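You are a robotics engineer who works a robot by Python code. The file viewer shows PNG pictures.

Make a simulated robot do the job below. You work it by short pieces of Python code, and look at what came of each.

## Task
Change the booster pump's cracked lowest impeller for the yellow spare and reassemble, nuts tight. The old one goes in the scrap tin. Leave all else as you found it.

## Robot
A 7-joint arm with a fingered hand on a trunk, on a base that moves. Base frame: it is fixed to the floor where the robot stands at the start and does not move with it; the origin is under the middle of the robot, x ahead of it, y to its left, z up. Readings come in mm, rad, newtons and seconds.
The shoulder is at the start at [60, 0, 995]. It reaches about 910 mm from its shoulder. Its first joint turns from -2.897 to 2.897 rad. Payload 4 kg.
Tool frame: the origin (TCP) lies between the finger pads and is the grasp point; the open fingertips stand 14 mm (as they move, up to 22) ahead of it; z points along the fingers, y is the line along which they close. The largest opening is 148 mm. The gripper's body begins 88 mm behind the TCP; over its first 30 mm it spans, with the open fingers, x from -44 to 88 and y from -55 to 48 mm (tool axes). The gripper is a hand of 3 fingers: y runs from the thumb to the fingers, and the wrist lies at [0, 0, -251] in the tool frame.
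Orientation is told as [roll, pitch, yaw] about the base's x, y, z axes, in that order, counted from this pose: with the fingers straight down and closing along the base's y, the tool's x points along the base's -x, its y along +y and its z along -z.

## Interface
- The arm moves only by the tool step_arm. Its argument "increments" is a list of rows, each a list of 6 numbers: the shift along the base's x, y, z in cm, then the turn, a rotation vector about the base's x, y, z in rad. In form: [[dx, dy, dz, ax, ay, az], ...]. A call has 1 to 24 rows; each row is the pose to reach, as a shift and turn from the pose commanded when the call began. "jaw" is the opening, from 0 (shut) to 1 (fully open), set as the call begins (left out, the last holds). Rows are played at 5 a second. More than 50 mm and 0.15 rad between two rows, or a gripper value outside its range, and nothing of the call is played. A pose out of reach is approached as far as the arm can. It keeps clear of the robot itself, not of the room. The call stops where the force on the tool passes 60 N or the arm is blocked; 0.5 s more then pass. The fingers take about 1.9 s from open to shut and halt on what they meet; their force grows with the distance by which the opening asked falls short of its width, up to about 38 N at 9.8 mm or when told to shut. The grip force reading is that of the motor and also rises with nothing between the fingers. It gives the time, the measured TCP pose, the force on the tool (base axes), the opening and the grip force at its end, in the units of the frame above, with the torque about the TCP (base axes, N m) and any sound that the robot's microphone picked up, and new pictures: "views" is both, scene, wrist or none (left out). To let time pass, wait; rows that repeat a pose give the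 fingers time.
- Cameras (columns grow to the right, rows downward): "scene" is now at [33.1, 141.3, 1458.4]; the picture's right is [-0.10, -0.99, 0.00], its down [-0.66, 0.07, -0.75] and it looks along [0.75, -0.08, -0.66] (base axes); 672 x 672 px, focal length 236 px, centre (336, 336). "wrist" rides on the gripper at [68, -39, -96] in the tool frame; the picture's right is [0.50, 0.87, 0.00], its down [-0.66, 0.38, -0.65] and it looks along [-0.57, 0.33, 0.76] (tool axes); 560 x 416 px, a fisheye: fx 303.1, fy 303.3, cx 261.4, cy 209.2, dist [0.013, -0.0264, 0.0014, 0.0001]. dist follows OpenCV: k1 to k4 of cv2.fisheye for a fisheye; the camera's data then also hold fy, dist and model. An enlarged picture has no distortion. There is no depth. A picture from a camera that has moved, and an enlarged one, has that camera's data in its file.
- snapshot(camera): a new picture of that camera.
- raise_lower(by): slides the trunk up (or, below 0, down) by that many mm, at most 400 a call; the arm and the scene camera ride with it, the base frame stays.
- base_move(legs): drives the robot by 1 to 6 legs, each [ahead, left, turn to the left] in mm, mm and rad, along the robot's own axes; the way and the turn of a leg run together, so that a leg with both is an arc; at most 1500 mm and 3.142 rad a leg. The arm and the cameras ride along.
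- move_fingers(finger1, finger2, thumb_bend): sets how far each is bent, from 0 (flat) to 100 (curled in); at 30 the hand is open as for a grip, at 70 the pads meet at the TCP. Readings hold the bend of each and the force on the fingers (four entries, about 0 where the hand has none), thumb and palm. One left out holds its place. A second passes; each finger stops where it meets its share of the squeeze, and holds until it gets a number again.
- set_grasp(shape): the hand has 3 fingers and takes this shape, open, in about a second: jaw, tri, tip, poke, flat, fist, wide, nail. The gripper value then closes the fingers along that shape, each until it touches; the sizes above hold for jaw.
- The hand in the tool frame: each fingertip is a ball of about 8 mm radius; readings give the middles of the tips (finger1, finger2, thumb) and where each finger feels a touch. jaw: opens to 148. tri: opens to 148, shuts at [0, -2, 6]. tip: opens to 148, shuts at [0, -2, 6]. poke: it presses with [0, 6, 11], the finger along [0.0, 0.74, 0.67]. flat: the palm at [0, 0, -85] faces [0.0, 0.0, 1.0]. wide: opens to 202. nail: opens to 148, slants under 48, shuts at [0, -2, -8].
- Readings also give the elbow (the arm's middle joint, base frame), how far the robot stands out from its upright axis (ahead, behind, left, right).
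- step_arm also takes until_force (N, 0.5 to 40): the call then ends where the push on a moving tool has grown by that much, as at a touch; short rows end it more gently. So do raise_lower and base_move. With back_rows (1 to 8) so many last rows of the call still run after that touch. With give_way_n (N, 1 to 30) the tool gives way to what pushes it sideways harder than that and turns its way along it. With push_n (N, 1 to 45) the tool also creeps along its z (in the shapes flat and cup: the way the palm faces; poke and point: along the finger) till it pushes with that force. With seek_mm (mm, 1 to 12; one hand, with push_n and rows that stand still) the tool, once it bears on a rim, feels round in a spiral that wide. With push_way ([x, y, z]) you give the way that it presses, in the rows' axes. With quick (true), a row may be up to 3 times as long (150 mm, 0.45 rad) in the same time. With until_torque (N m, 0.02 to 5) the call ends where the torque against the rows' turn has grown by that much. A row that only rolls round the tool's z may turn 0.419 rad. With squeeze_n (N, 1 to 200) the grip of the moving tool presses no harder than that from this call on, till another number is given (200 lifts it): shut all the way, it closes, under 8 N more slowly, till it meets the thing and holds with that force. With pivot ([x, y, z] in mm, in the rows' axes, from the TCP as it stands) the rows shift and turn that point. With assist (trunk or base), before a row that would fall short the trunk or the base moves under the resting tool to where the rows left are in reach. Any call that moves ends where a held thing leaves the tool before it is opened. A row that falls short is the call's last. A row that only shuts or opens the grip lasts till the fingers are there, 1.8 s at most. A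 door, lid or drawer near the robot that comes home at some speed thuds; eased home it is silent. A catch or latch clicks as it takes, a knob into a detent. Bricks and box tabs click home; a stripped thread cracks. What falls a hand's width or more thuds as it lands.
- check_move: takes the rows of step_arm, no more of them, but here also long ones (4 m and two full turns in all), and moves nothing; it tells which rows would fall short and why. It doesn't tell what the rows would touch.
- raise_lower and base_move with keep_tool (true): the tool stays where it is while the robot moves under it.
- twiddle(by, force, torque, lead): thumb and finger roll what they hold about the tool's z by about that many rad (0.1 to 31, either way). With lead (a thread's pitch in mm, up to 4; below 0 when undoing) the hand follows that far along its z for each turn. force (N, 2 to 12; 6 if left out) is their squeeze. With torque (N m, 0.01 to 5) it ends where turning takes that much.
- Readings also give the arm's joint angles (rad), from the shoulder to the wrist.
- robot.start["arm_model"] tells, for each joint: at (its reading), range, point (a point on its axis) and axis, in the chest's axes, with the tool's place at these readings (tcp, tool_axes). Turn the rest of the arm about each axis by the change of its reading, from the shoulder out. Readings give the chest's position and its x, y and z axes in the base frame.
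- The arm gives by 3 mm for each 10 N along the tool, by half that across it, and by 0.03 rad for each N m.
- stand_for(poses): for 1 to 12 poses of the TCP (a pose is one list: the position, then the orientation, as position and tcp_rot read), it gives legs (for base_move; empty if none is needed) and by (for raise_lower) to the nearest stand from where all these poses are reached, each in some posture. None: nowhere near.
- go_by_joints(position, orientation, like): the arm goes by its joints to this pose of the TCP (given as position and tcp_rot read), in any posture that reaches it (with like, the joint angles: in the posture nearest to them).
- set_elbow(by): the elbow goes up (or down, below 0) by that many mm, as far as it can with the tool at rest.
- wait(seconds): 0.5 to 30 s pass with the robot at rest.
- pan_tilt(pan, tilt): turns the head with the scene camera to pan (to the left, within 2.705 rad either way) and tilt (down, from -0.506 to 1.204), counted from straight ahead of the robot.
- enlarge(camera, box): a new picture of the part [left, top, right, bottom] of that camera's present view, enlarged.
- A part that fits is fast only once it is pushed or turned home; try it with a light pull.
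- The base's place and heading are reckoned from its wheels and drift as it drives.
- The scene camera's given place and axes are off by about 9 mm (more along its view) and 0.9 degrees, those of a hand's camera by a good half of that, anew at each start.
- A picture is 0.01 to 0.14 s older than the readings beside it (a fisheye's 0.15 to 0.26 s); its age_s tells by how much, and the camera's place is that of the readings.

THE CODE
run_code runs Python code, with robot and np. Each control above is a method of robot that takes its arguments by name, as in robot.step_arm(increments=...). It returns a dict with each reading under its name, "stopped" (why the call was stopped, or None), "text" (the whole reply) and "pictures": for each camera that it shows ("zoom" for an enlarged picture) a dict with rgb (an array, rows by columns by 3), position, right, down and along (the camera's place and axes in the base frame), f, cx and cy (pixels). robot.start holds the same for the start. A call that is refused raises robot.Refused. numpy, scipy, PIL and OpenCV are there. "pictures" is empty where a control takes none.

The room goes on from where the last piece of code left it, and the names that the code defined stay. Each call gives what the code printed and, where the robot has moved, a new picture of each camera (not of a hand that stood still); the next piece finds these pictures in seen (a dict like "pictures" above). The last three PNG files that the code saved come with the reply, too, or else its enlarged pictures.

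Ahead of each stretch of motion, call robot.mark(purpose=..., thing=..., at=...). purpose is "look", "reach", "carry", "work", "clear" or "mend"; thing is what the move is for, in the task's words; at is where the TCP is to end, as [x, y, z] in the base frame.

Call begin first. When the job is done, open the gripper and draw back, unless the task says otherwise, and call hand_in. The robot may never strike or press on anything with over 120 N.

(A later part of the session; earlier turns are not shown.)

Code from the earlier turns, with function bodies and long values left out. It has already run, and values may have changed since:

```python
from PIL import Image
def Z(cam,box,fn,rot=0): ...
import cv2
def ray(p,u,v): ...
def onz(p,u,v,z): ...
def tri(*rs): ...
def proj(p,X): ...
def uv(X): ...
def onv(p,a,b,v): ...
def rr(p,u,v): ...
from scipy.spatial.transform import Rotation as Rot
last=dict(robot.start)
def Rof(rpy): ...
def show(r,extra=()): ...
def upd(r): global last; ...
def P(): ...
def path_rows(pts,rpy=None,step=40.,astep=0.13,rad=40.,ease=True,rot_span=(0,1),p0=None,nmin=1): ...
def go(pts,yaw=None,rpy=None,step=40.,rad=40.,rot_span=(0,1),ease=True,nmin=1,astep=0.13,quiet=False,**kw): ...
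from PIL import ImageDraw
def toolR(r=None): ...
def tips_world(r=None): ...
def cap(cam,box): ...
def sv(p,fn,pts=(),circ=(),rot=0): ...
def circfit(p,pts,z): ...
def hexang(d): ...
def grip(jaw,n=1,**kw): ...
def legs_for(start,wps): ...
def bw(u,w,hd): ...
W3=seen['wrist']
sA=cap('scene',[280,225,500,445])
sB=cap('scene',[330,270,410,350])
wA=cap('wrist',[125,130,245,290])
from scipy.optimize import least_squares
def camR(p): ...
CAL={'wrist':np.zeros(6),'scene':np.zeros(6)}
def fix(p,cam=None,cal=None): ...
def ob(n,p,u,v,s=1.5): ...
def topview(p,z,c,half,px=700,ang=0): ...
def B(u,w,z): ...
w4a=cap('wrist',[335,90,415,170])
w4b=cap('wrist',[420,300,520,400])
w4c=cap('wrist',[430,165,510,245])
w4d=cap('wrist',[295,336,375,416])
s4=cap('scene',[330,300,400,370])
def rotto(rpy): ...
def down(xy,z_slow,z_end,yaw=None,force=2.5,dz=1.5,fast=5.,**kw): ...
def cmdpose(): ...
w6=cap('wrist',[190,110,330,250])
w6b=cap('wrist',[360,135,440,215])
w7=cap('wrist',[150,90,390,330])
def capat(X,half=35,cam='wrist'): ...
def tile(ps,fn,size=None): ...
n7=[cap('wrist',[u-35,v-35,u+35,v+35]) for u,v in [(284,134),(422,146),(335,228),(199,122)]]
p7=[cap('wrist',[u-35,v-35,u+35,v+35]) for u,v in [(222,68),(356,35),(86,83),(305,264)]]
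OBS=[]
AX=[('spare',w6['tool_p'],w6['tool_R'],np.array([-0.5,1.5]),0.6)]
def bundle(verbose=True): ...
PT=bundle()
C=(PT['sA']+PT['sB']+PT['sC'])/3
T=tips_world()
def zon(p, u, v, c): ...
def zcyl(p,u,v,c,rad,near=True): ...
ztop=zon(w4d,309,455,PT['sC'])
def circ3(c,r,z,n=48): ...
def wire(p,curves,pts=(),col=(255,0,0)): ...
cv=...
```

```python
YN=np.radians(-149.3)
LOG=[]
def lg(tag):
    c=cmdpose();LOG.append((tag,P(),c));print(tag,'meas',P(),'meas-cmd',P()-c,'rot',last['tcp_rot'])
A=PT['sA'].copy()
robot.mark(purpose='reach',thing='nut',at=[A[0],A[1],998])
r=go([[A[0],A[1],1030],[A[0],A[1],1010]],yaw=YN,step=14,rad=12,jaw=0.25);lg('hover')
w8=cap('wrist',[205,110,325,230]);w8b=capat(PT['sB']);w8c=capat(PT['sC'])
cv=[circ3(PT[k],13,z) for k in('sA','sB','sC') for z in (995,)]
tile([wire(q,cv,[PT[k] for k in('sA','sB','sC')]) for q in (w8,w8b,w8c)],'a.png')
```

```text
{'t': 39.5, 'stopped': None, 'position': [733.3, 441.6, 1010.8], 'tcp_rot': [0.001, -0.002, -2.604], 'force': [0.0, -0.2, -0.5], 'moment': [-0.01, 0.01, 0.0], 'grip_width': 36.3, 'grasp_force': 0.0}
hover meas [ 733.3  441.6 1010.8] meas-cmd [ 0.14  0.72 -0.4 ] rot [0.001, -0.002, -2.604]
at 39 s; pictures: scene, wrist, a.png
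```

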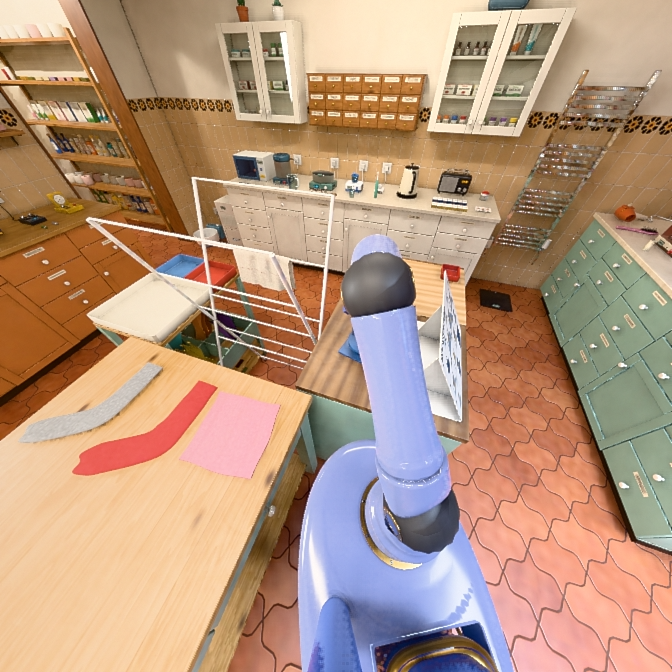

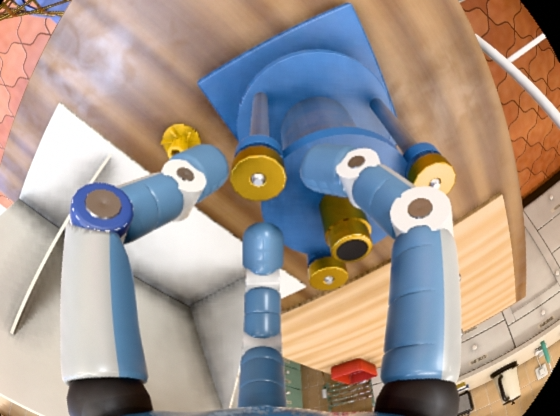

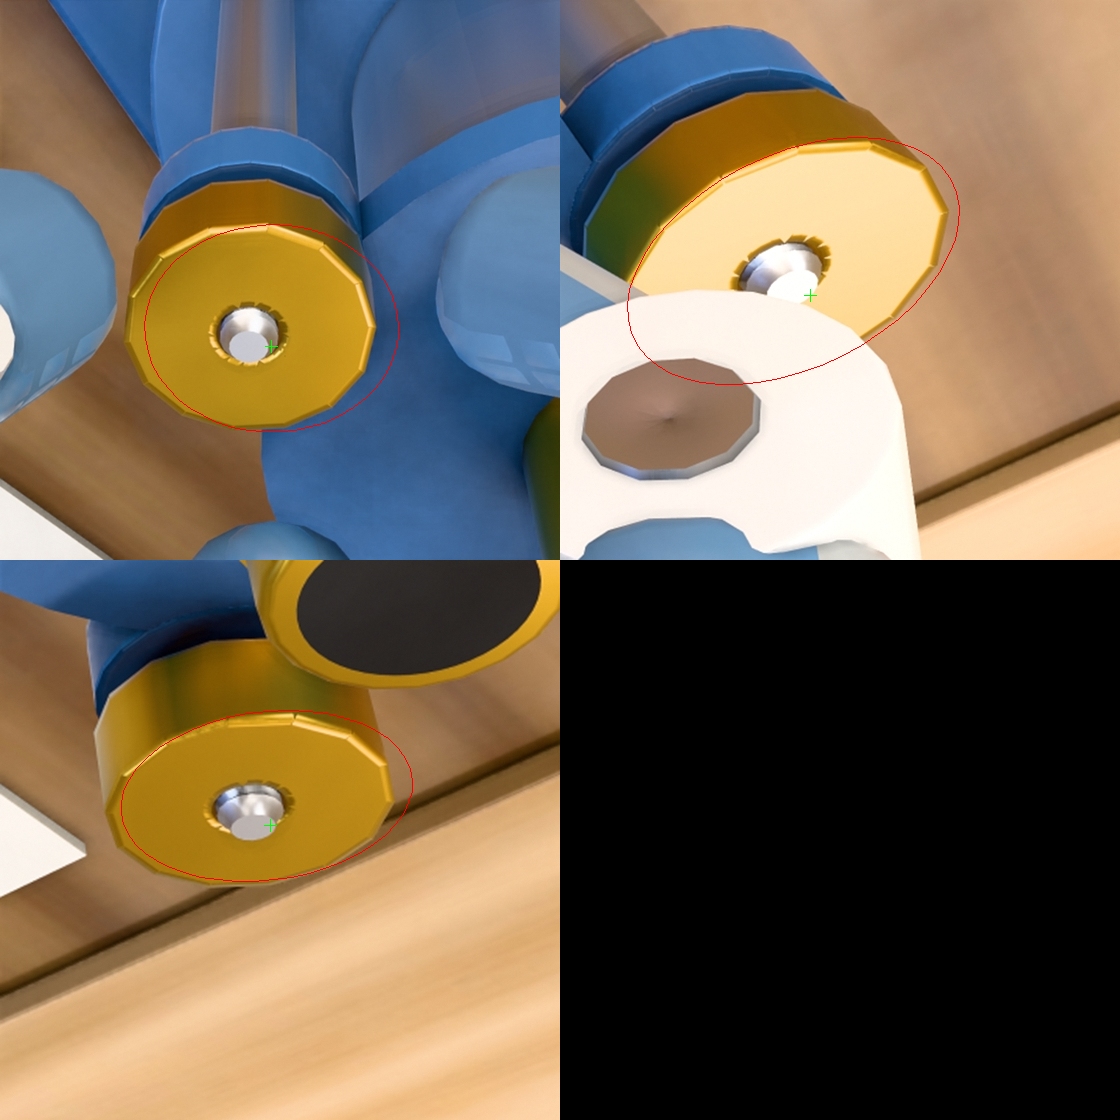

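```python
r=upd(robot.wait(seconds=0.5));show(r,['mean force'])
w9=cap('wrist',[205,110,325,230])
print(cv2.phaseCorrelate(w8['rgb'].mean(2)[150:450,110:400],w9['rgb'].mean(2)[150:450,110:400]))
print(onz(fix(w8),248,346,998),onz(fix(w9),248,346,998))
wire(w9,cv,[PT['sA']]).save('a.png')
```

```text
{'t': 40.0, 'stopped': None, 'position': [733.5, 441.1, 1010.5], 'tcp_rot': [0.001, -0.002, -2.604], 'force': [0.6, -0.5, -0.6], 'moment': [-0.02, 0.01, 0.02], 'grip_width': 36.3, 'grasp_force': 0.1, 'mean force': [-0.5, 0.23, -0.35]}
((-1.1075138655290573, 4.030397359366674), 0.9168289281188596)
[731.33 445.24 998.  ] [731.71 445.08 998.  ]
at 40 s; pictures: scene, wrist, a.png
```

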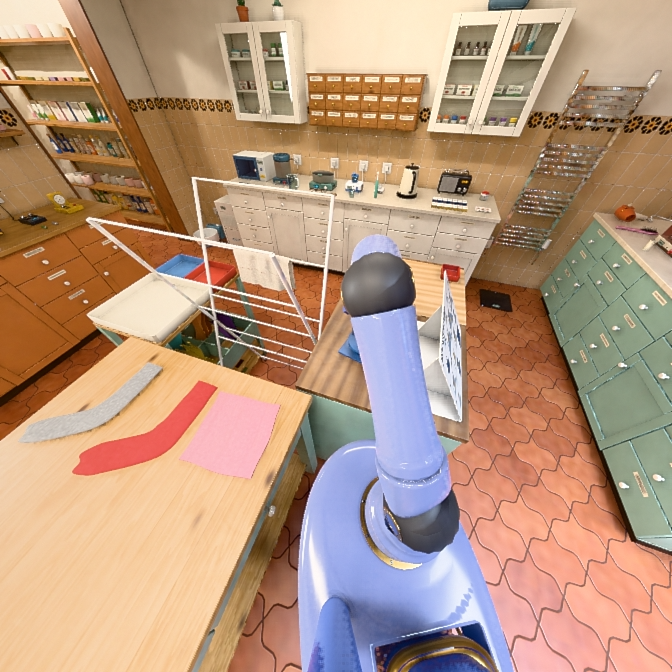

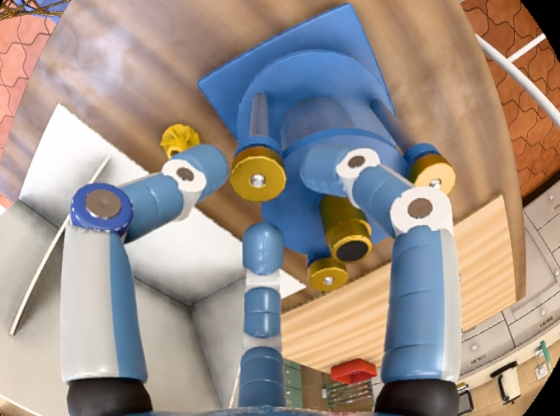

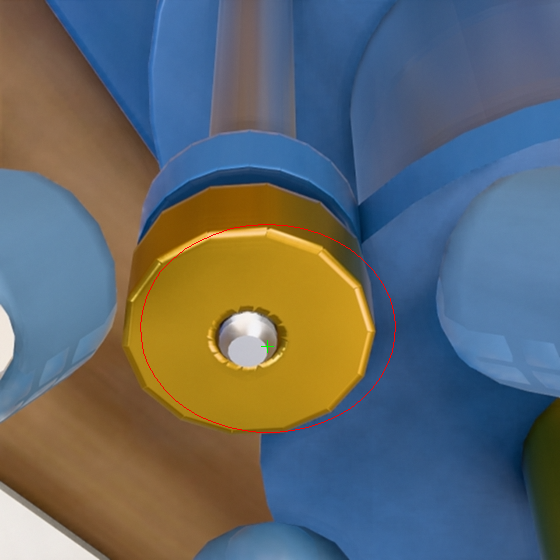

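```python
A=onz(fix(w9),247,350,998);print(A)
r=down(A,1003,990,yaw=YN,dz=1.0,fast=2.5,force=3);lg('touch');print(r['text'])
w10=cap('wrist',[205,130,325,250]);wire(w10,[circ3(A,13,995)],[A]+tips_world()).save('a.png')
```

```text
[731.37 444.7  998.  ]
{'t': 42.7, 'stopped': "stopped in row 11: the force on the tool changed by as much as was asked; the commanded pose now lies on the row's line, as far along as the tool got", 'position': [730.1, 444.7, 998.4], 'tcp_rot': [0.001, 0.0, -2.604], 'force': [0.3, 0.8, 1.2], 'moment': [0.01, -0.02, 0.02], 'grip_width': 36.6, 'grasp_force': 0.1, 'mean force': None}
touch meas [730.1 444.7 998.4] meas-cmd [-1.05 -0.18 -0.8 ] rot [0.001, 0.0, -2.604]
t: 42.7
position: [730.1, 444.7, 998.4]
tcp_rot: [0.001, 0.0, -2.604]
force: [0.3, 0.8, 1.2]
moment: [0.01, -0.02, 0.02]
grip_width: 36.6
grasp_force: 0.1
shape: tip
bend: [60.0, 60.0, 60.0]
finger forces: [1.4, 0.0, 0.0, 0.0, 0.0, 0.0]
fingertips: [[22.4, 13.2, 5.9], [-23.3, 12.8, 6.6], [0.2, -25.7, 6.1]]
touch: [[20.5, 14.9, 15.3], -, -]
joint angles: [-0.318, 0.604, -0.593, 1.62, 0.377, 1.035, -0.211]
elbow: [625.2, 722.2, 1384.6]
joints allow a turn about the tool's z of: [3.665, -3.84]
trunk travel left (down, up): [-560.0, 30.0]
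robot x, y, heading: [408.7, 893.8, -0.853]
stands out: [602.0, 326.0, 326.0, 288.0]
chest position: [410.1, 894.2, 1124.9]
chest axes: [[0.6552, -0.7555, 0.0], [0.7555, 0.6552, -0.0001], [0.0001, 0.0001, 1.0]]
head pan, tilt: [-0.152, 0.852]
stopped in row 11: the force on the tool changed by as much as was asked; the commanded pose now lies on the row's line, as far along as the tool got
at 43 s; pictures: scene, wrist, a.png
```

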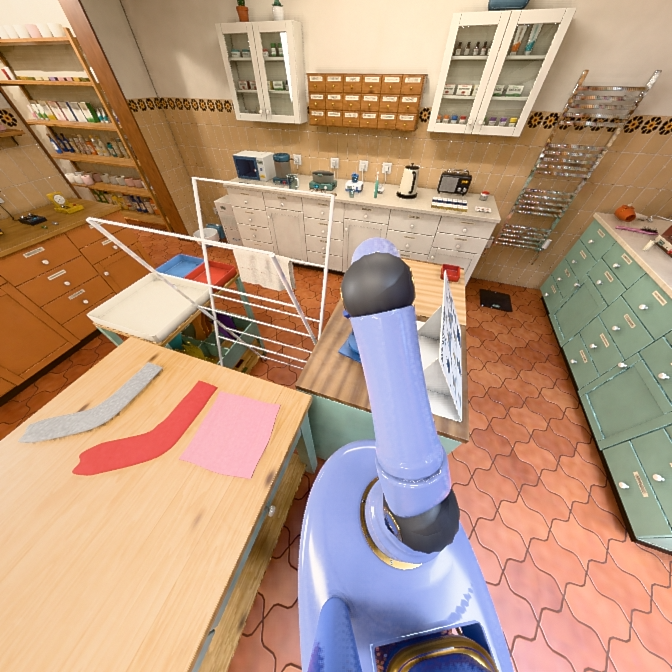

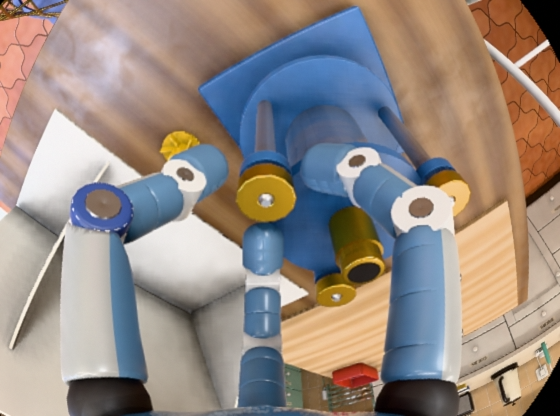

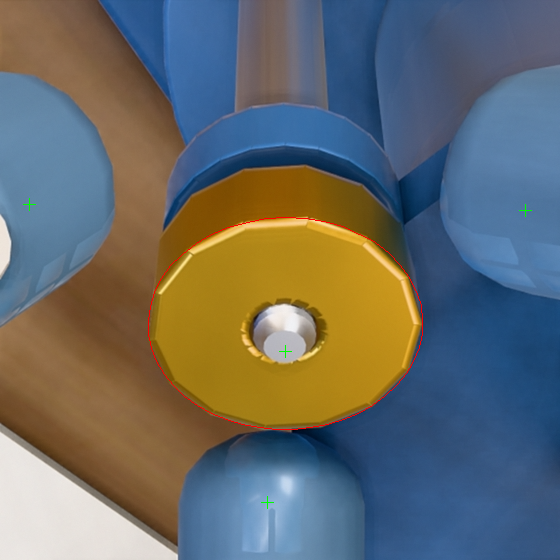

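```python
robot.mark(purpose='work',thing='nut',at=[A[0],A[1],1000])
r=upd(robot.step_arm(increments=[[0.06,0,0.13,0,0,0]]));show(r)
r=upd(robot.twiddle(by=-0.5,force=10,lead=-1.0));print(r['text'])
w11=cap('wrist',[205,130,325,250]);wire(w11,[circ3(A,13,995)],[A]+tips_world()).save('a.png')
```

```text
{'t': 43.1, 'stopped': None, 'position': [730.7, 444.8, 998.6], 'tcp_rot': [0.001, -0.002, -2.604], 'force': [-1.2, -0.5, -0.1], 'moment': [-0.01, -0.01, -0.03], 'grip_width': 36.8, 'grasp_force': 0.0}
t: 49.9
position: [731.5, 444.7, 998.9]
tcp_rot: [-0.002, 0.001, -2.11]
force: [0.0, -0.2, -0.3]
mean force: [-0.05, 0.29, 0.11]
moment: [-0.01, 0.0, -0.01]
grip_width: 31.2
grasp_force: 0.1
shape: tip
bend: [62.0, 62.0, 61.0]
finger forces: [0.0, 0.1, 0.1, 0.1, 0.0, 0.1]
fingertips: [[20.0, 11.6, 6.4], [-19.9, 11.2, 6.1], [0.3, -23.6, 6.2]]
joint angles: [-0.178, 0.562, -0.389, 1.614, 0.239, 1.014, -0.599]
elbow: [601.8, 709.0, 1388.7]
trunk travel left (down, up): [-560.0, 30.0]
robot x, y, heading: [408.7, 893.8, -0.853]
stands out: [605.0, 326.0, 326.0, 288.0]
chest position: [410.1, 894.0, 1124.7]
chest axes: [[0.6552, -0.7554, -0.0001], [0.7554, 0.6552, -0.0001], [0.0001, 0.0, 1.0]]
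head pan, tilt: [-0.152, 0.852]
fingers rolled: -0.506
strokes: 1
at 50 s; pictures: scene, wrist, a.png
```

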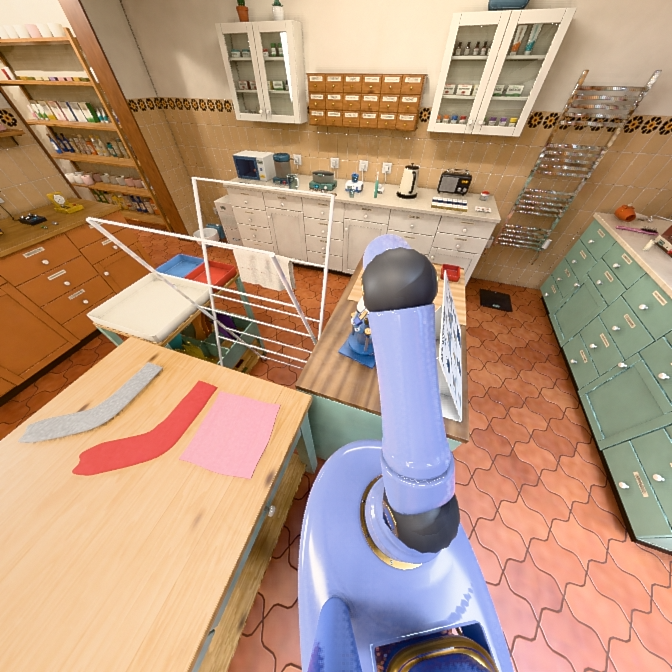

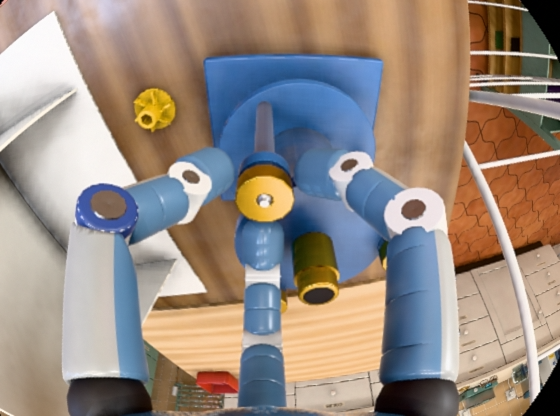

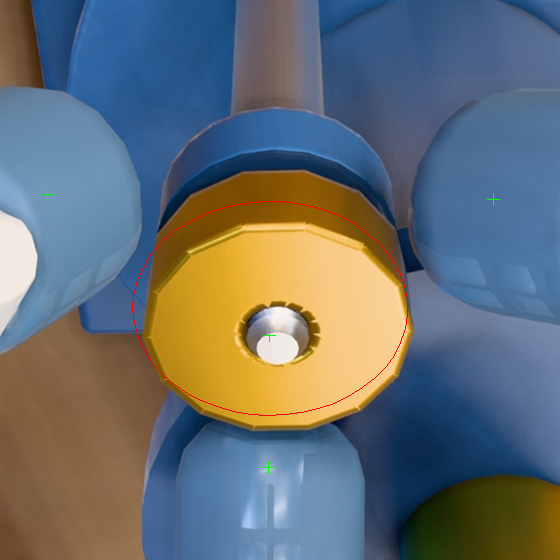

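```python
def tv(p,z,uvc,zc,half=16,px=560):
    c=onz(fix(p),*uvc,zc);return Image.fromarray(topview(p,z,c,half,px)),c
i1,c_1=tv(w10,995,(285,348),998);i2,c_2=tv(w11,995,(277,348),998);print(c_1,c_2)
tile([i1,i2],'a.png')
```

```text
[731.51 445.08 998.  ] [732.   443.19 998.  ]
at 50 s; pictures: a.png
```

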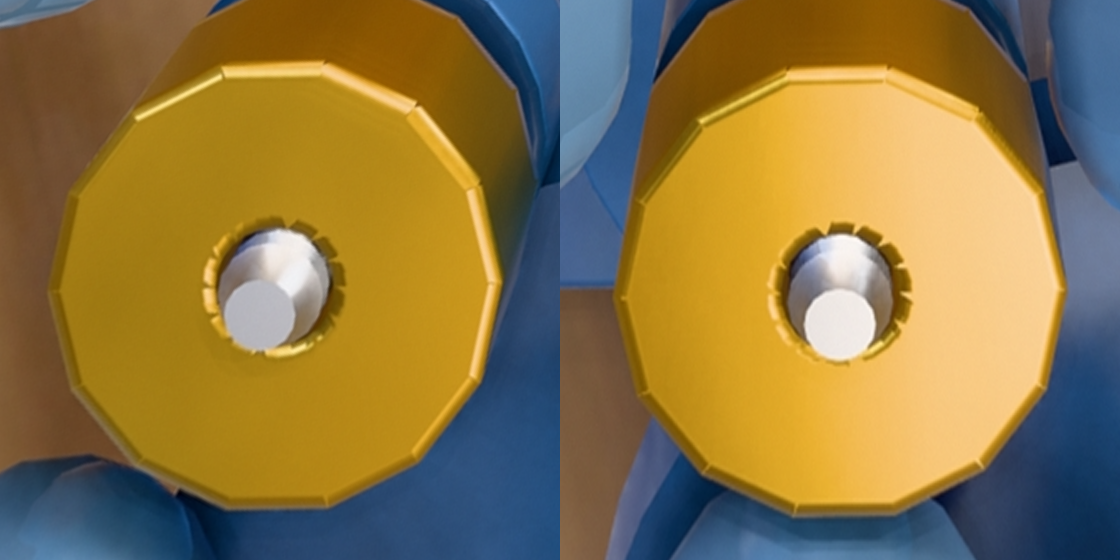

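```python
Wn=dict(seen['wrist'],cam='wrist')
def onfinger(p,u,v,ang,off):
    o,d=ray(fix(p),u,v);o=toolR().T@(o-P());d=toolR().T@d
    e=np.array([np.cos(ang),np.sin(ang),0]);n=np.array([-e[1],e[0],0]);s=np.sign(o@n)
    t=(s*off-o@n)/(d@n);X=o+t*d;return round(X@e,1),round(X[2],1)
for off in (8,10):
    print(off,'f1 distal',onfinger(Wn,350,163,np.radians(30),off),'mid',onfinger(Wn,409,209,np.radians(30),off+1),'thumb distal',onfinger(Wn,190,177,-np.pi/2,off),'mid',onfinger(Wn,109,205,-np.pi/2,off+1))
q=cap('wrist',[280,120,460,300]);sv(q,'a.png')
s=cap('scene',[335,290,395,350]);sv(fix(s),'b.png',tips_world())
```

```text
8 f1 distal (np.float64(39.3), np.float64(-9.8)) mid (np.float64(49.8), np.float64(-40.8)) thumb distal (np.float64(33.3), np.float64(-14.4)) mid (np.float64(52.4), np.float64(-41.0))
10 f1 distal (np.float64(39.3), np.float64(-12.6)) mid (np.float64(49.6), np.float64(-42.6)) thumb distal (np.float64(33.5), np.float64(-17.0)) mid (np.float64(52.0), np.float64(-42.8))
at 50 s; pictures: a.png, b.png
```

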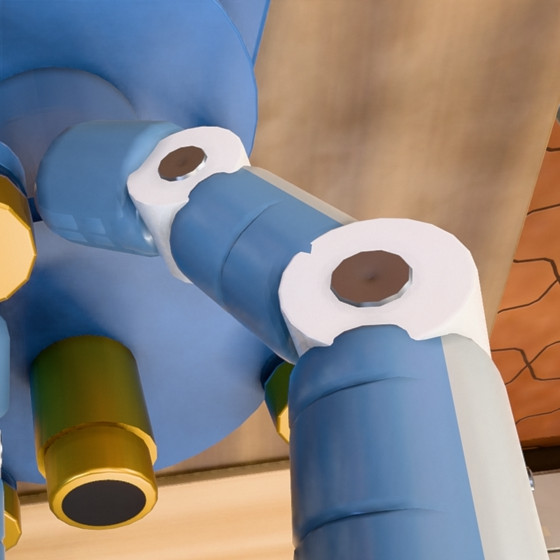

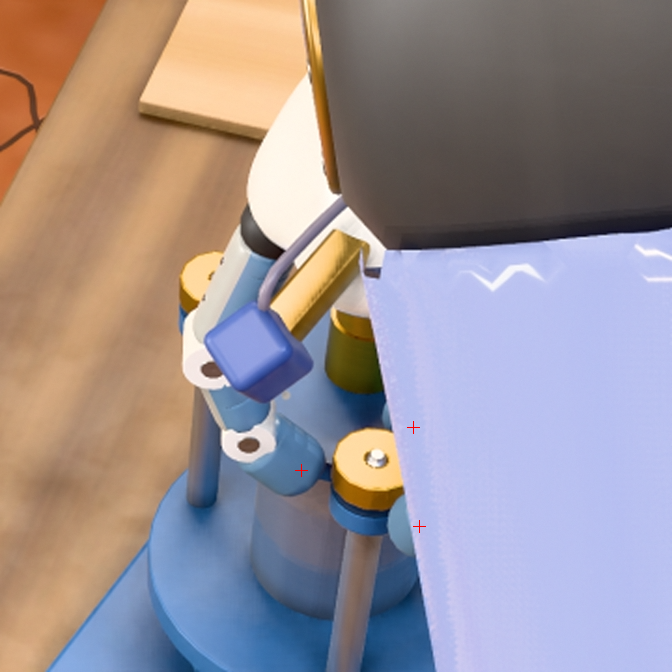

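```python
qs=[capat(PT[k],20) for k in ('plN','plL','spare','prop')]
tile([wire(q,[],[PT[k]]) for q,k in zip(qs,('plN','plL','spare','prop'))],'a.png')
for q,k in zip(qs,('plN','plL','spare','prop')): print(k,q['f']/((PT[k]-q['position'])@q['along']),proj(fix(q),PT[k]))
```

```text
plN 9.425921387432641 [292.48 292.81]
plL 9.588401483513652 [272.52 300.64]
spare 8.822895860759127 [296.26 294.64]
prop 7.473414990821636 [284.45 207.95]
at 50 s; pictures: a.png
```

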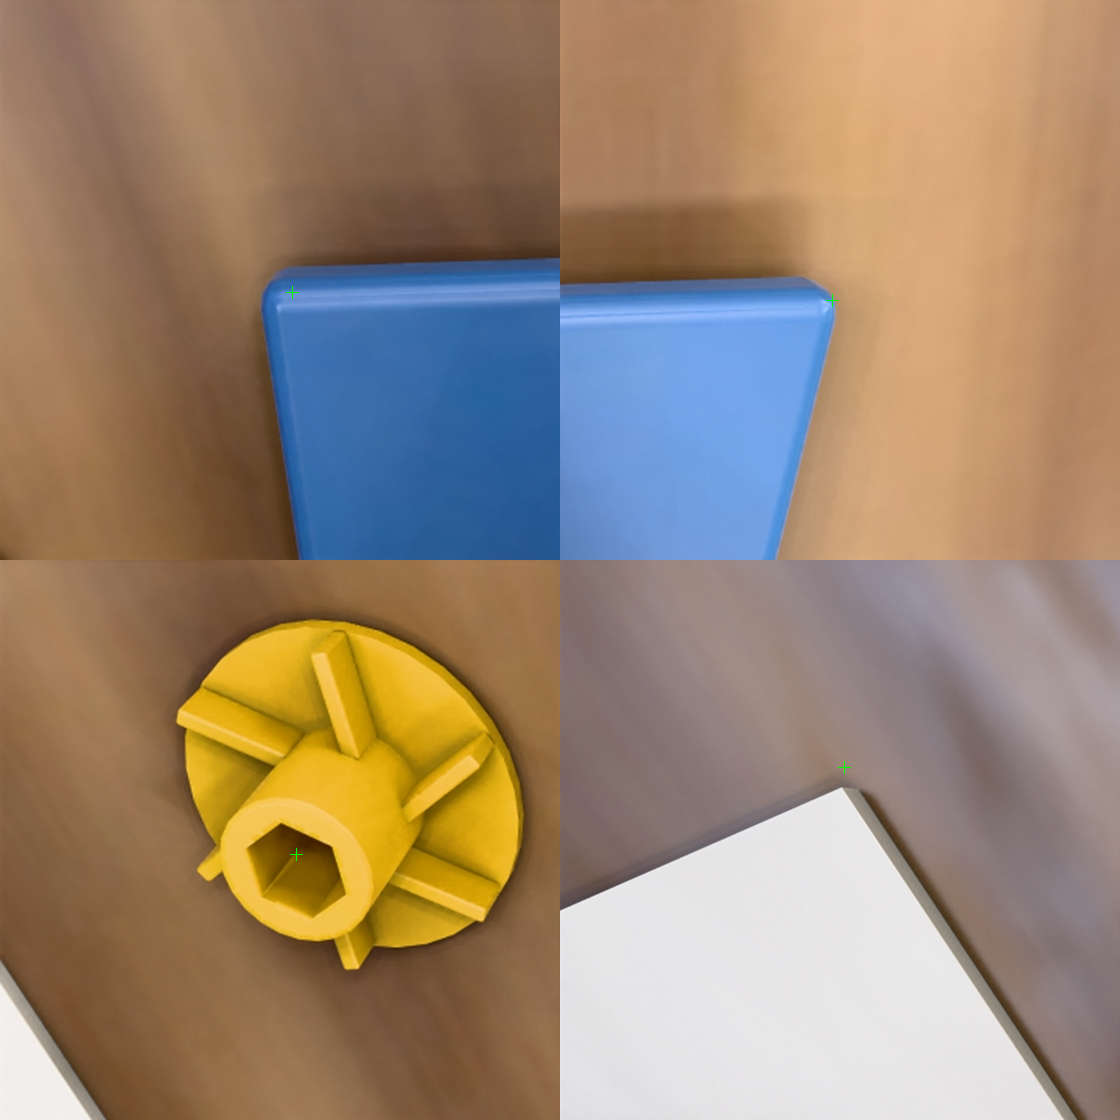

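```python
ob('plN',qs[0],281,305,4);ob('plL',qs[1],262,309,4);ob('spare',qs[2],296,309,2);ob('prop',qs[3],282,228,2);ob('sA',w11,277,348,2)
ob('sA',w9,247,350,2);ob('sA',w10,285,348,2);ob('sC',w8c,250,267,2)
def nutangle(p,z=995,c=None):
    # angle (mod 360/14) of the nut's facets, from the chamfer lines in a top view
    im=topview(p,z,c,16,560).astype(float).mean(2)
    pol=cv2.warpPolar(im,(280,1440),(279.5,279.5),280,cv2.INTER_CUBIC)
    g=np.abs(cv2.Sobel(cv2.GaussianBlur(pol,(0,0),1),cv2.CV_64F,1,0))
    return pol,g
def turn(dyaw,jaw=None,dz=0.,dxy=(0,0),hold=1,quiet=False,**kw):
    n=int(np.ceil(abs(dyaw)/0.41))
    rows=[[0]*6]*hold+[[dxy[0]*(i+1)/n/10,dxy[1]*(i+1)/n/10,dz*(i+1)/n/10,0,0,dyaw*(i+1)/n] for i in range(n)]
    if jaw is not None: kw['jaw']=jaw
    r=upd(robot.step_arm(increments=[[float(x) for x in q] for q in rows],**kw))
    if not quiet: show(r,['finger forces'])
    return r
Y0=YN-np.radians(31);Y1=YN+np.radians(31)
r=turn(Y0-last['tcp_rot'][2],hold=0)
wa=cap('wrist',[205,130,325,250])
r=grip(0,squeeze_n=25);print(r.get('touch'))
wb=cap('wrist',[205,130,325,250])
r=turn(0.7,hold=0,until_torque=1.0);print(r['text'])
wc=cap('wrist',[205,130,325,250])
tile([wa,wb,wc],'a.png')
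```

```text
{'t': 51.0, 'stopped': None, 'position': [733.1, 444.8, 999.6], 'tcp_rot': [-0.004, 0.002, 3.134], 'force': [-0.8, 0.6, 0.7], 'moment': [-0.03, 0.03, 0.03], 'grip_width': 31.2, 'grasp_force': 0.0, 'finger forces': [0.0, 0.0, 0.0, 0.1, 0.0, 0.0]}
{'t': 52.8, 'stopped': None, 'position': [732.6, 444.4, 998.3], 'tcp_rot': [-0.001, -0.002, 3.137], 'force': [0.2, -3.1, -0.8], 'moment': [-0.05, 0.0, 0.04], 'grip_width': 21.8, 'grasp_force': 17.3, 'fingertips': [[14.8, 9.5, 5.1], [-14.6, 9.9, 5.0], [0.0, -17.0, 4.5]], 'finger forces': [15.2, 14.8, 0.0, 0.0, 14.5, 0.0]}
[[11.8, 6.4, 5.5], [-12.4, 5.5, 4.5], [0.3, -12.8, 4.7]]
{'t': 53.7, 'stopped': None, 'position': [732.9, 444.9, 998.3], 'tcp_rot': [-0.001, -0.003, -2.438], 'force': [2.3, -1.1, -1.5], 'moment': [-0.06, -0.04, -0.03], 'grip_width': 22.1, 'grasp_force': 23.9, 'finger forces': [21.0, 22.3, 0.0, 0.0, 22.4, 0.1]}
t: 53.7
position: [732.9, 444.9, 998.3]
tcp_rot: [-0.001, -0.003, -2.438]
force: [2.3, -1.1, -1.5]
moment: [-0.06, -0.04, -0.03]
grip_width: 22.1
grasp_force: 23.9
shape: tip
bend: [66.0, 65.0, 64.0]
finger forces: [21.0, 22.3, 0.0, 0.0, 22.4, 0.1]
fingertips: [[12.8, 10.4, 5.6], [-15.3, 8.8, 5.7], [0.0, -17.0, 4.5]]
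touch: [[9.9, 7.2, 5.0], [-12.3, 4.7, 5.0], [0.7, -12.2, 5.8]]
joint angles: [-0.232, 0.574, -0.463, 1.614, 0.284, 1.021, -0.305]
elbow: [606.8, 712.6, 1387.6]
joints allow a turn about the tool's z of: [3.84, -3.665]
trunk travel left (down, up): [-560.0, 30.0]
robot x, y, heading: [408.7, 893.8, -0.853]
stands out: [603.0, 326.0, 326.0, 288.0]
chest position: [410.2, 892.9, 1123.8]
chest axes: [[0.6554, -0.7553, -0.0007], [0.7553, 0.6554, -0.0003], [0.0007, -0.0003, 1.0]]
head pan, tilt: [-0.152, 0.852]
at 54 s; pictures: scene, wrist, a.png
```

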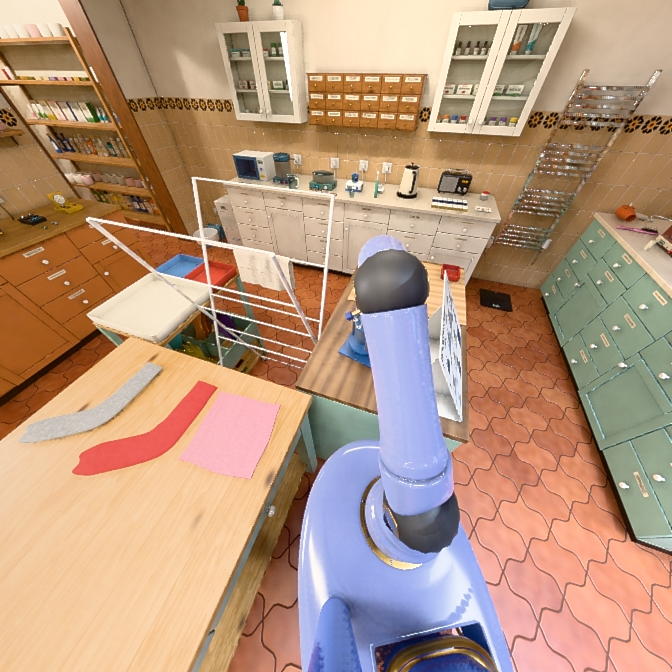

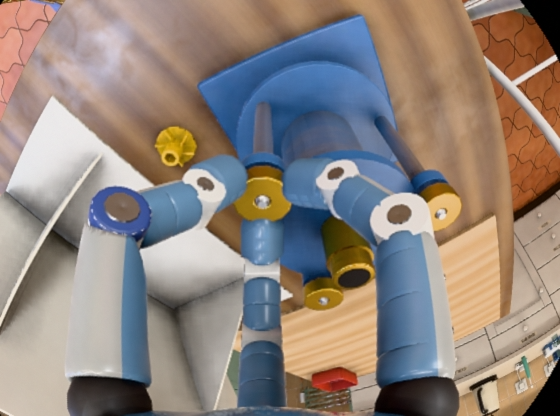

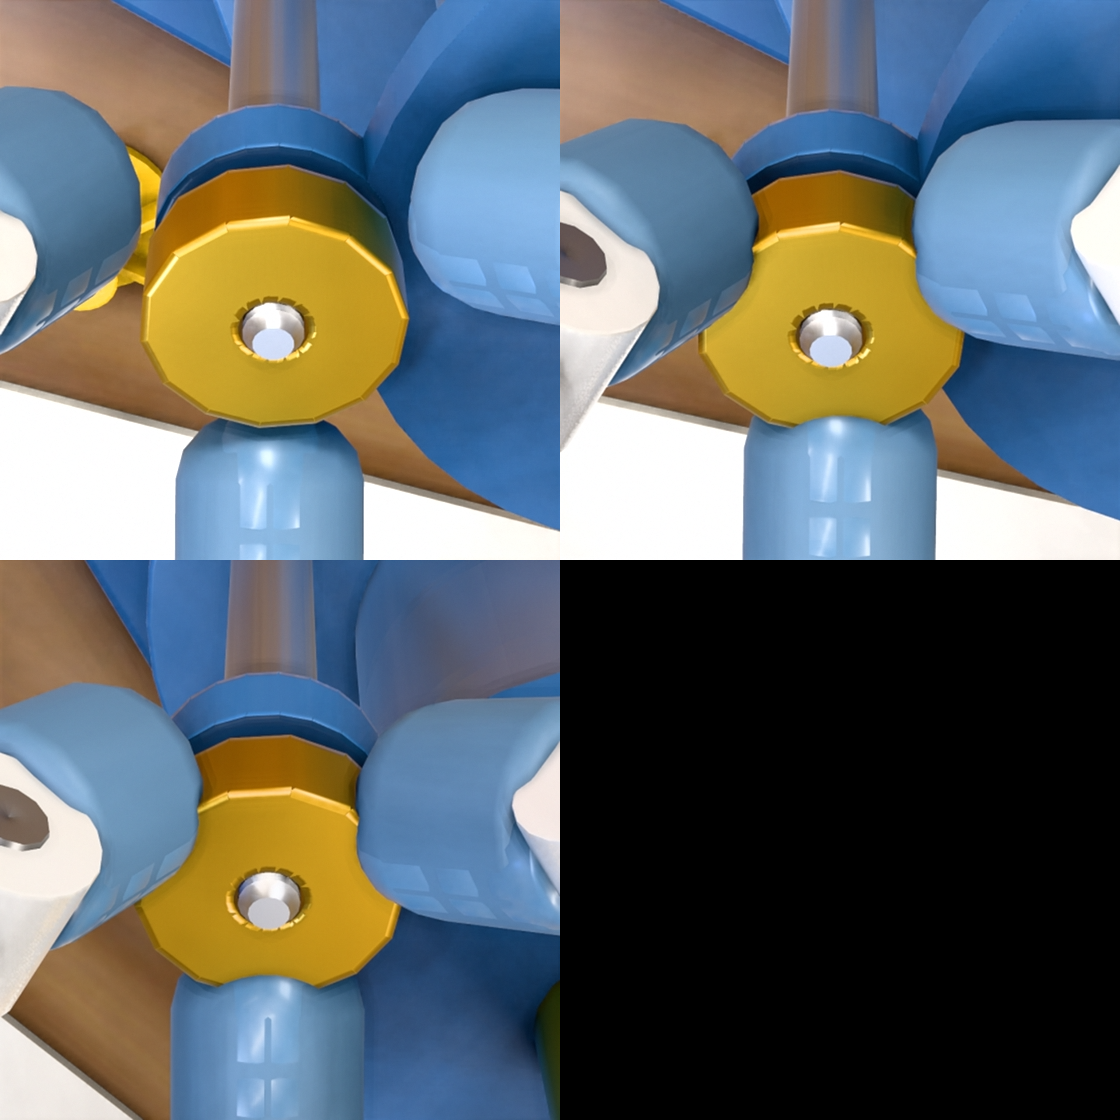

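```python
def dyaw(y): return (y-last['tcp_rot'][2]+np.pi)%(2*np.pi)-np.pi
def sweep(y,jaw,lead_rows=1,dz=0.,dxy=(0,0),quiet=True,**kw):
    d=dyaw(y);s=np.sign(d);pre=[0.01*s*(i+1) for i in range(lead_rows)];d0=pre[-1] if pre else 0
    n=int(np.ceil(abs(d-d0)/0.40));an=pre+[d0+(d-d0)*(i+1)/n for i in range(n)]
    rows=[[float(dxy[0]*a/d/10),float(dxy[1]*a/d/10),float(dz*a/d/10),0,0,float(a)] for a in an]
    r=upd(robot.step_arm(increments=rows,jaw=jaw,**kw))
    if not quiet: print(r['t'],r['stopped'],r['position'],r['tcp_rot'],'F',r['force'],'M',r['moment'],r['grip_width'],r['grasp_force'],r['finger forces'],r.get('sound'))
    return r
r=turn(dyaw(Y1),hold=0)
pics=[]
for k in range(5):
    sweep(Y0,0.225,quiet=False)
    if k==0: pics.append(cap('wrist',[205,130,325,250]))
    sweep(Y1,0.12,lead_rows=2,quiet=False,squeeze_n=12)
    if k==0: pics.append(cap('wrist',[205,130,325,250]))
pics.append(cap('wrist',[205,130,325,250]))
tile(pics,'a.png')
```

```text
{'t': 54.4, 'stopped': None, 'position': [733.0, 443.9, 999.0], 'tcp_rot': [-0.003, -0.006, -2.067], 'force': [3.1, -0.3, -0.7], 'moment': [0.03, -0.05, -0.05], 'grip_width': 22.1, 'grasp_force': 24.5, 'finger forces': [21.6, 21.8, 0.0, 0.0, 22.4, 0.0]}
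55.6 None [730.6, 446.5, 1000.2] [-0.003, -0.001, 3.128] F [-1.1, 0.4, -0.8] M [-0.03, -0.01, 0.02] 32.4 0.1 [0.0, 0.0, 0.1, 0.0, 0.1, 0.0] None
57.1 None [731.6, 444.8, 999.6] [0.0, -0.004, -2.052] F [-1.5, -3.8, 0.4] M [-0.03, -0.02, -0.04] 23.8 11.8 [8.9, 10.7, 0.0, 0.0, 8.5, 0.1] None
58.4 None [732.7, 445.6, 1001.5] [-0.003, -0.001, 3.127] F [1.4, -0.2, 0.8] M [0.04, 0.0, 0.0] 33.3 0.1 [0.0, 0.0, 0.0, 0.0, 0.1, 0.0] None
59.9 None [732.3, 443.8, 999.6] [-0.001, -0.005, -2.059] F [1.9, -3.3, 0.2] M [0.0, -0.02, -0.03] 23.8 11.6 [9.4, 9.5, 0.0, 0.0, 8.3, 0.1] None
61.3 None [731.3, 445.8, 998.9] [-0.003, 0.004, 3.129] F [-0.4, 0.4, -0.4] M [-0.03, 0.01, -0.03] 32.2 0.0 [0.1, 0.1, 0.0, 0.0, 0.0, 0.0] None
62.8 None [732.8, 445.3, 999.7] [-0.001, 0.001, -2.06] F [1.4, -2.7, 0.1] M [-0.04, -0.01, -0.05] 23.5 11.7 [9.0, 9.5, 0.0, 0.0, 8.4, 0.1] None
64.1 None [730.9, 446.0, 1001.6] [-0.003, -0.001, 3.131] F [-0.4, -0.5, 0.3] M [0.02, -0.01, -0.02] 32.6 0.1 [0.0, 0.1, 0.0, 0.0, 0.0, 0.1] None
65.6 None [733.4, 443.5, 1000.3] [0.001, -0.003, -2.059] F [0.4, -1.2, 0.7] M [0.03, 0.03, -0.04] 24.4 11.9 [9.8, 8.9, 0.1, 0.0, 8.1, 0.0] None
66.9 None [732.2, 445.8, 1000.0] [-0.001, 0.002, 3.126] F [-0.4, -1.3, 0.1] M [-0.04, 0.01, 0.01] 33.5 0.0 [0.0, 0.0, 0.1, 0.0, 0.0, 0.1] None
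68.4 None [730.7, 444.4, 999.6] [0.001, -0.005, -2.051] F [-1.9, -1.5, 0.5] M [-0.02, 0.03, -0.04] 23.8 8.9 [8.6, 9.6, 0.0, 0.0, 8.7, 0.1] None
at 68 s; pictures: scene, wrist, a.png
```

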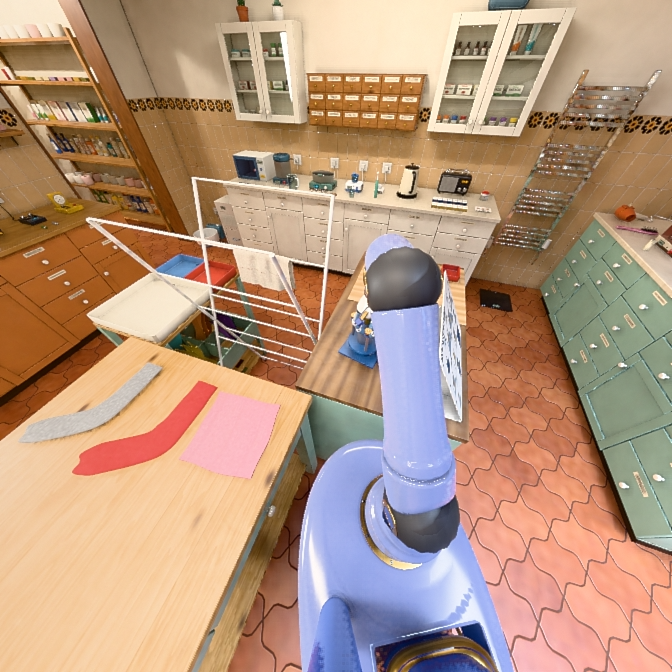

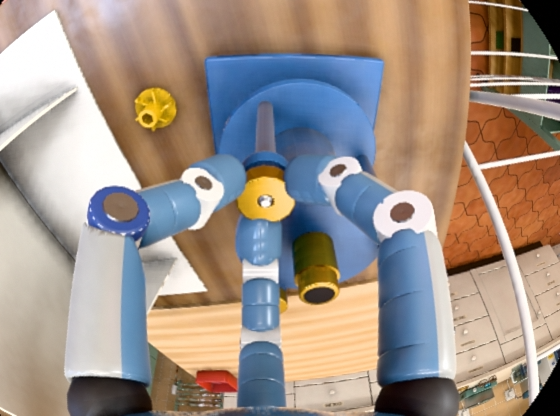

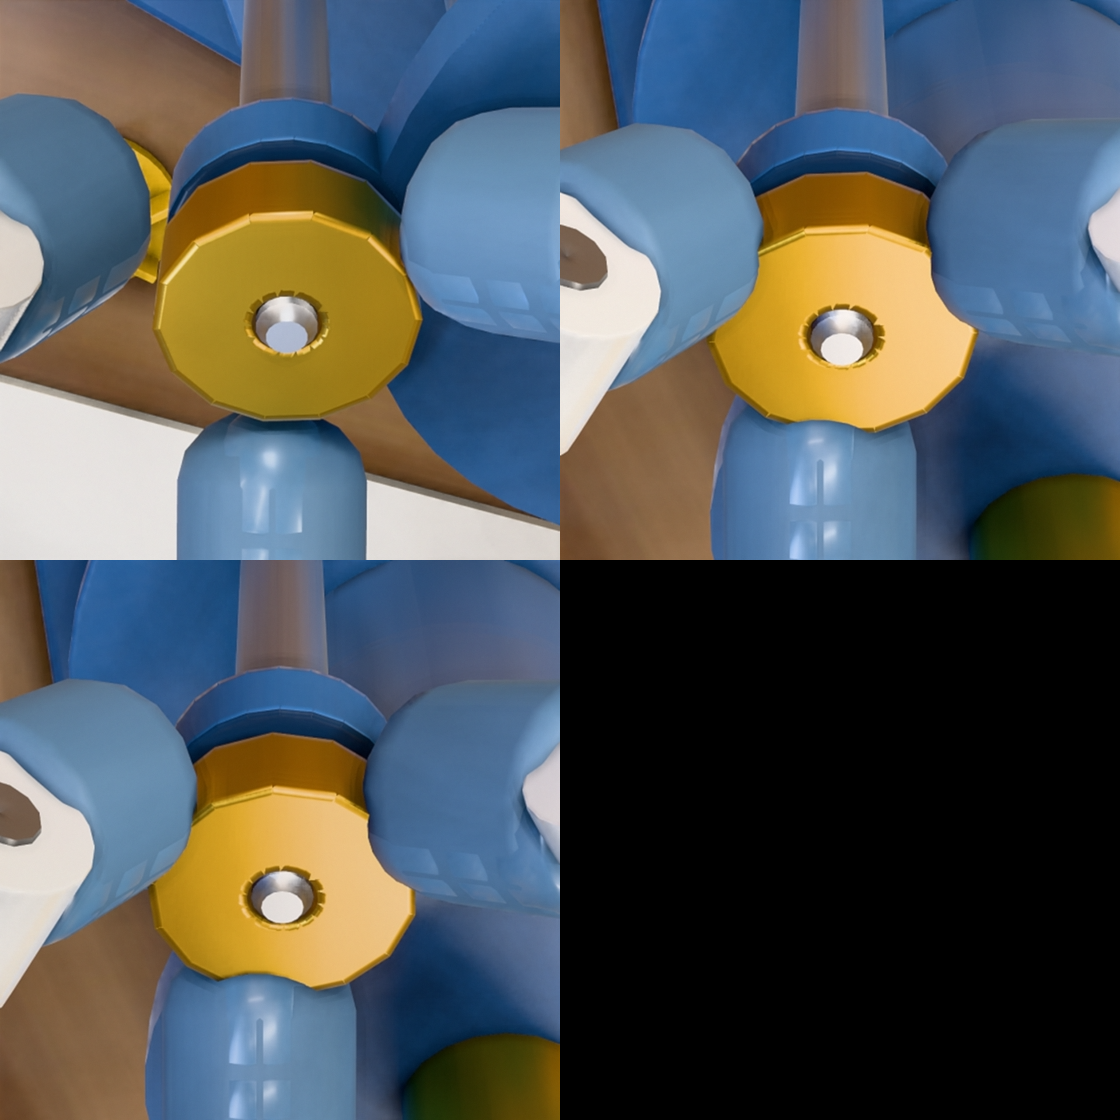

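```python
def gauge(p):
    # ear's lower edge and nut's lower rim edge along the rod's centre line, in the standard box
    im=p['rgb'].astype(float);R_,G_,B_=im[...,0],im[...,1],im[...,2]
    gold=(R_>B_*1.6)&(R_>60)&(R_-B_>45)
    band=gold[150:330,200:360]
    tops=np.array([150+np.argmax(np.convolve(band[:,j],np.ones(6),'valid')>=6) for j in range(band.shape[1])])
    u=int(200+np.mean(np.where(tops<=tops.min()+4)[0]))
    col=im[:,u-12:u+13].mean(1);ch=col[:,0]/(col.sum(1)+1)
    d=np.gradient(ch)
    def pk(sig,a,b):
        i=a+np.argmax(sig[a:b]);w=np.clip(sig[i-2:i+3],0,None);return (w*np.arange(i-2,i+3)).sum()/w.sum()
    vn=pk(d,135,260);ve=pk(-d,60,int(vn)-30)
    return u,round(ve,1),round(vn,1),round((vn-ve)/6.1,2)
for p in (w10,w11,wa,wb,wc,*pics): print(gauge(p))
```

```text
(279, np.float64(104.9), np.float64(165.2), np.float64(9.89))
(275, np.float64(109.0), np.float64(169.3), np.float64(9.88))
(268, np.float64(105.9), np.float64(165.0), np.float64(9.68))
(267, np.float64(111.6), np.float64(170.1), np.float64(9.58))
(264, np.float64(113.9), np.float64(175.0), np.float64(10.02))
(281, np.float64(99.7), np.float64(159.4), np.float64(9.78))
(279, np.float64(109.7), np.float64(171.9), np.float64(10.19))
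(281, np.float64(108.8), np.float64(172.1), np.float64(10.39))
at 68 s; pictures: none, as the robot has not moved
```

```python
def facet(p,z=995.5,c0=None):
    q=fix(p);c=(p['tool_p'] if c0 is None else c0)[:2].copy()
    im=cv2.GaussianBlur(topview(p,z,c,18,720).astype('f4'),(0,0),1.0)
    g=np.sqrt((cv2.Sobel(im,cv2.CV_32F,1,0)**2+cv2.Sobel(im,cv2.CV_32F,0,1)**2).sum(2));g=np.minimum(g,150)
    a=np.linspace(0,2*np.pi,420,endpoint=False);best=None
    def sc(cx,cy,r,ph):
        rr_=r*np.cos(np.pi/14)/np.cos((a-ph)%(2*np.pi/14)-np.pi/14)
        x=(cx+rr_*np.cos(a)+18)*719/36;y=(18-cy-rr_*np.sin(a))*719/36
        return cv2.remap(g,x.astype('f4')[None],y.astype('f4')[None],cv2.INTER_LINEAR).mean()
    cand=sorted([(sc(x,y,r,ph),x,y,r,ph) for x in np.arange(-3,3.1,.3) for y in np.arange(-3,3.1,.3) for r in (12.5,12.8,13.1) for ph in np.arange(0,2*np.pi/14,.075)],reverse=True)[:6]
    from scipy.optimize import minimize
    rs=[minimize(lambda v:-sc(*v),k[1:],method='Nelder-Mead',options=dict(initial_simplex=np.array(k[1:])+np.r_[np.zeros((1,4)),np.diag([.15,.15,.1,.03])])) for k in cand]
    b=min(rs,key=lambda r:r.fun);return c+b.x[:2],round(b.x[2],2),round(np.degrees(b.x[3])%(360/14),1),round(-b.fun)
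for n,p in zip('w10 w11 wa wb wc p0 p1 p2'.split(),(w10,w11,wa,wb,wc,*pics)): print(n,facet(p),round(np.degrees(np.arctan2(p['tool_R'][0,1]*-1,p['tool_R'][1,1])),1))
```

```text
w10 (array([731.41, 445.04]), np.float64(13.01), np.float64(1.2), 110) -149.2
w11 (array([732.15, 442.93]), np.float64(12.4), np.float64(1.0), 128) -120.9
wa (array([732.67, 444.5 ]), np.float64(12.91), np.float64(23.6), 112) 179.6
wb (array([731.16, 444.45]), np.float64(13.06), np.float64(0.6), 75) 179.7
wc (array([731.27, 443.32]), np.float64(13.06), np.float64(10.0), 74) -139.7
p0 (array([731.7 , 443.76]), np.float64(12.53), np.float64(19.4), 105) 179.2
p1 (array([731.73, 444.  ]), np.float64(12.42), np.float64(5.4), 98) -117.6
p2 (array([732.16, 441.48]), np.float64(12.46), np.float64(19.9), 97) -117.5
at 68 s; pictures: none, as the robot has not moved
```

```python
HW=np.radians(33.5)
def stroke(Yc,k,sign=+1,pull=1.0,log=True,meas=False,rise=0.15):
    o=[]
    r=sweep(Yc-sign*HW,0.225,lead_rows=1,dz=-pull+rise if k else 0)
    p=cap('wrist',[205,130,325,250]);g0=gauge(p)
    if meas: o.append(facet(p)[2])
    r0=r
    r=sweep(Yc+sign*HW,0.13,lead_rows=2,dz=pull,squeeze_n=10)
    p=cap('wrist',[205,130,325,250]);g=gauge(p)
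    if meas: o.append(facet(p)[2])
    if log: print(k,r['t'],'open',r0['position'],r0['force'],g0[3],'| shut',r['position'],r['force'],r['moment'][2],r['grip_width'],g[3],o,r['stopped'],[l for l in r['text'].split('\n') if 'sound' in l or 'hear' in l])
    return p,g
for k in range(6):
    p,g=stroke(YN,k,meas=k<3)
sv(p,'a.png')
```

```text
0 71.2 open [731.0, 444.0, 1000.0] [-0.1, -0.5, 0.2] 10.41 | shut [730.5, 444.4, 1000.1] [-0.9, 0.6, 0.5] -0.03 24.7 10.66 [np.float64(15.0), np.float64(1.7)] None []
1 74.2 open [730.4, 444.6, 1000.1] [-0.6, 0.0, -0.7] 10.21 | shut [731.9, 444.2, 1000.5] [1.0, -1.3, -0.4] -0.05 24.4 10.74 [np.float64(1.0), np.float64(5.2)] None []
2 77.0 open [732.0, 445.2, 999.6] [0.1, 0.0, -0.7] 10.23 | shut [732.5, 444.7, 999.6] [-3.2, -1.3, -1.6] -0.01 22.1 10.51 [np.float64(2.2), np.float64(15.7)] None []
3 79.9 open [732.5, 444.5, 1000.5] [1.1, 0.6, 0.5] 10.73 | shut [731.5, 444.4, 1001.2] [0.3, -0.1, 1.2] -0.02 23.1 11.14 [] None []
4 82.8 open [731.8, 444.8, 1001.7] [0.4, -0.1, 0.2] 10.66 | shut [731.6, 444.0, 1001.5] [0.7, -1.3, 0.3] -0.04 24.1 11.23 [] None []
5 85.6 open [732.6, 446.1, 1001.6] [0.5, 1.1, -0.7] 10.71 | shut [731.6, 444.6, 1001.2] [-2.4, -2.9, -2.7] -0.02 23.4 11.08 [] None []
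at 86 s; pictures: scene, wrist, a.png
```

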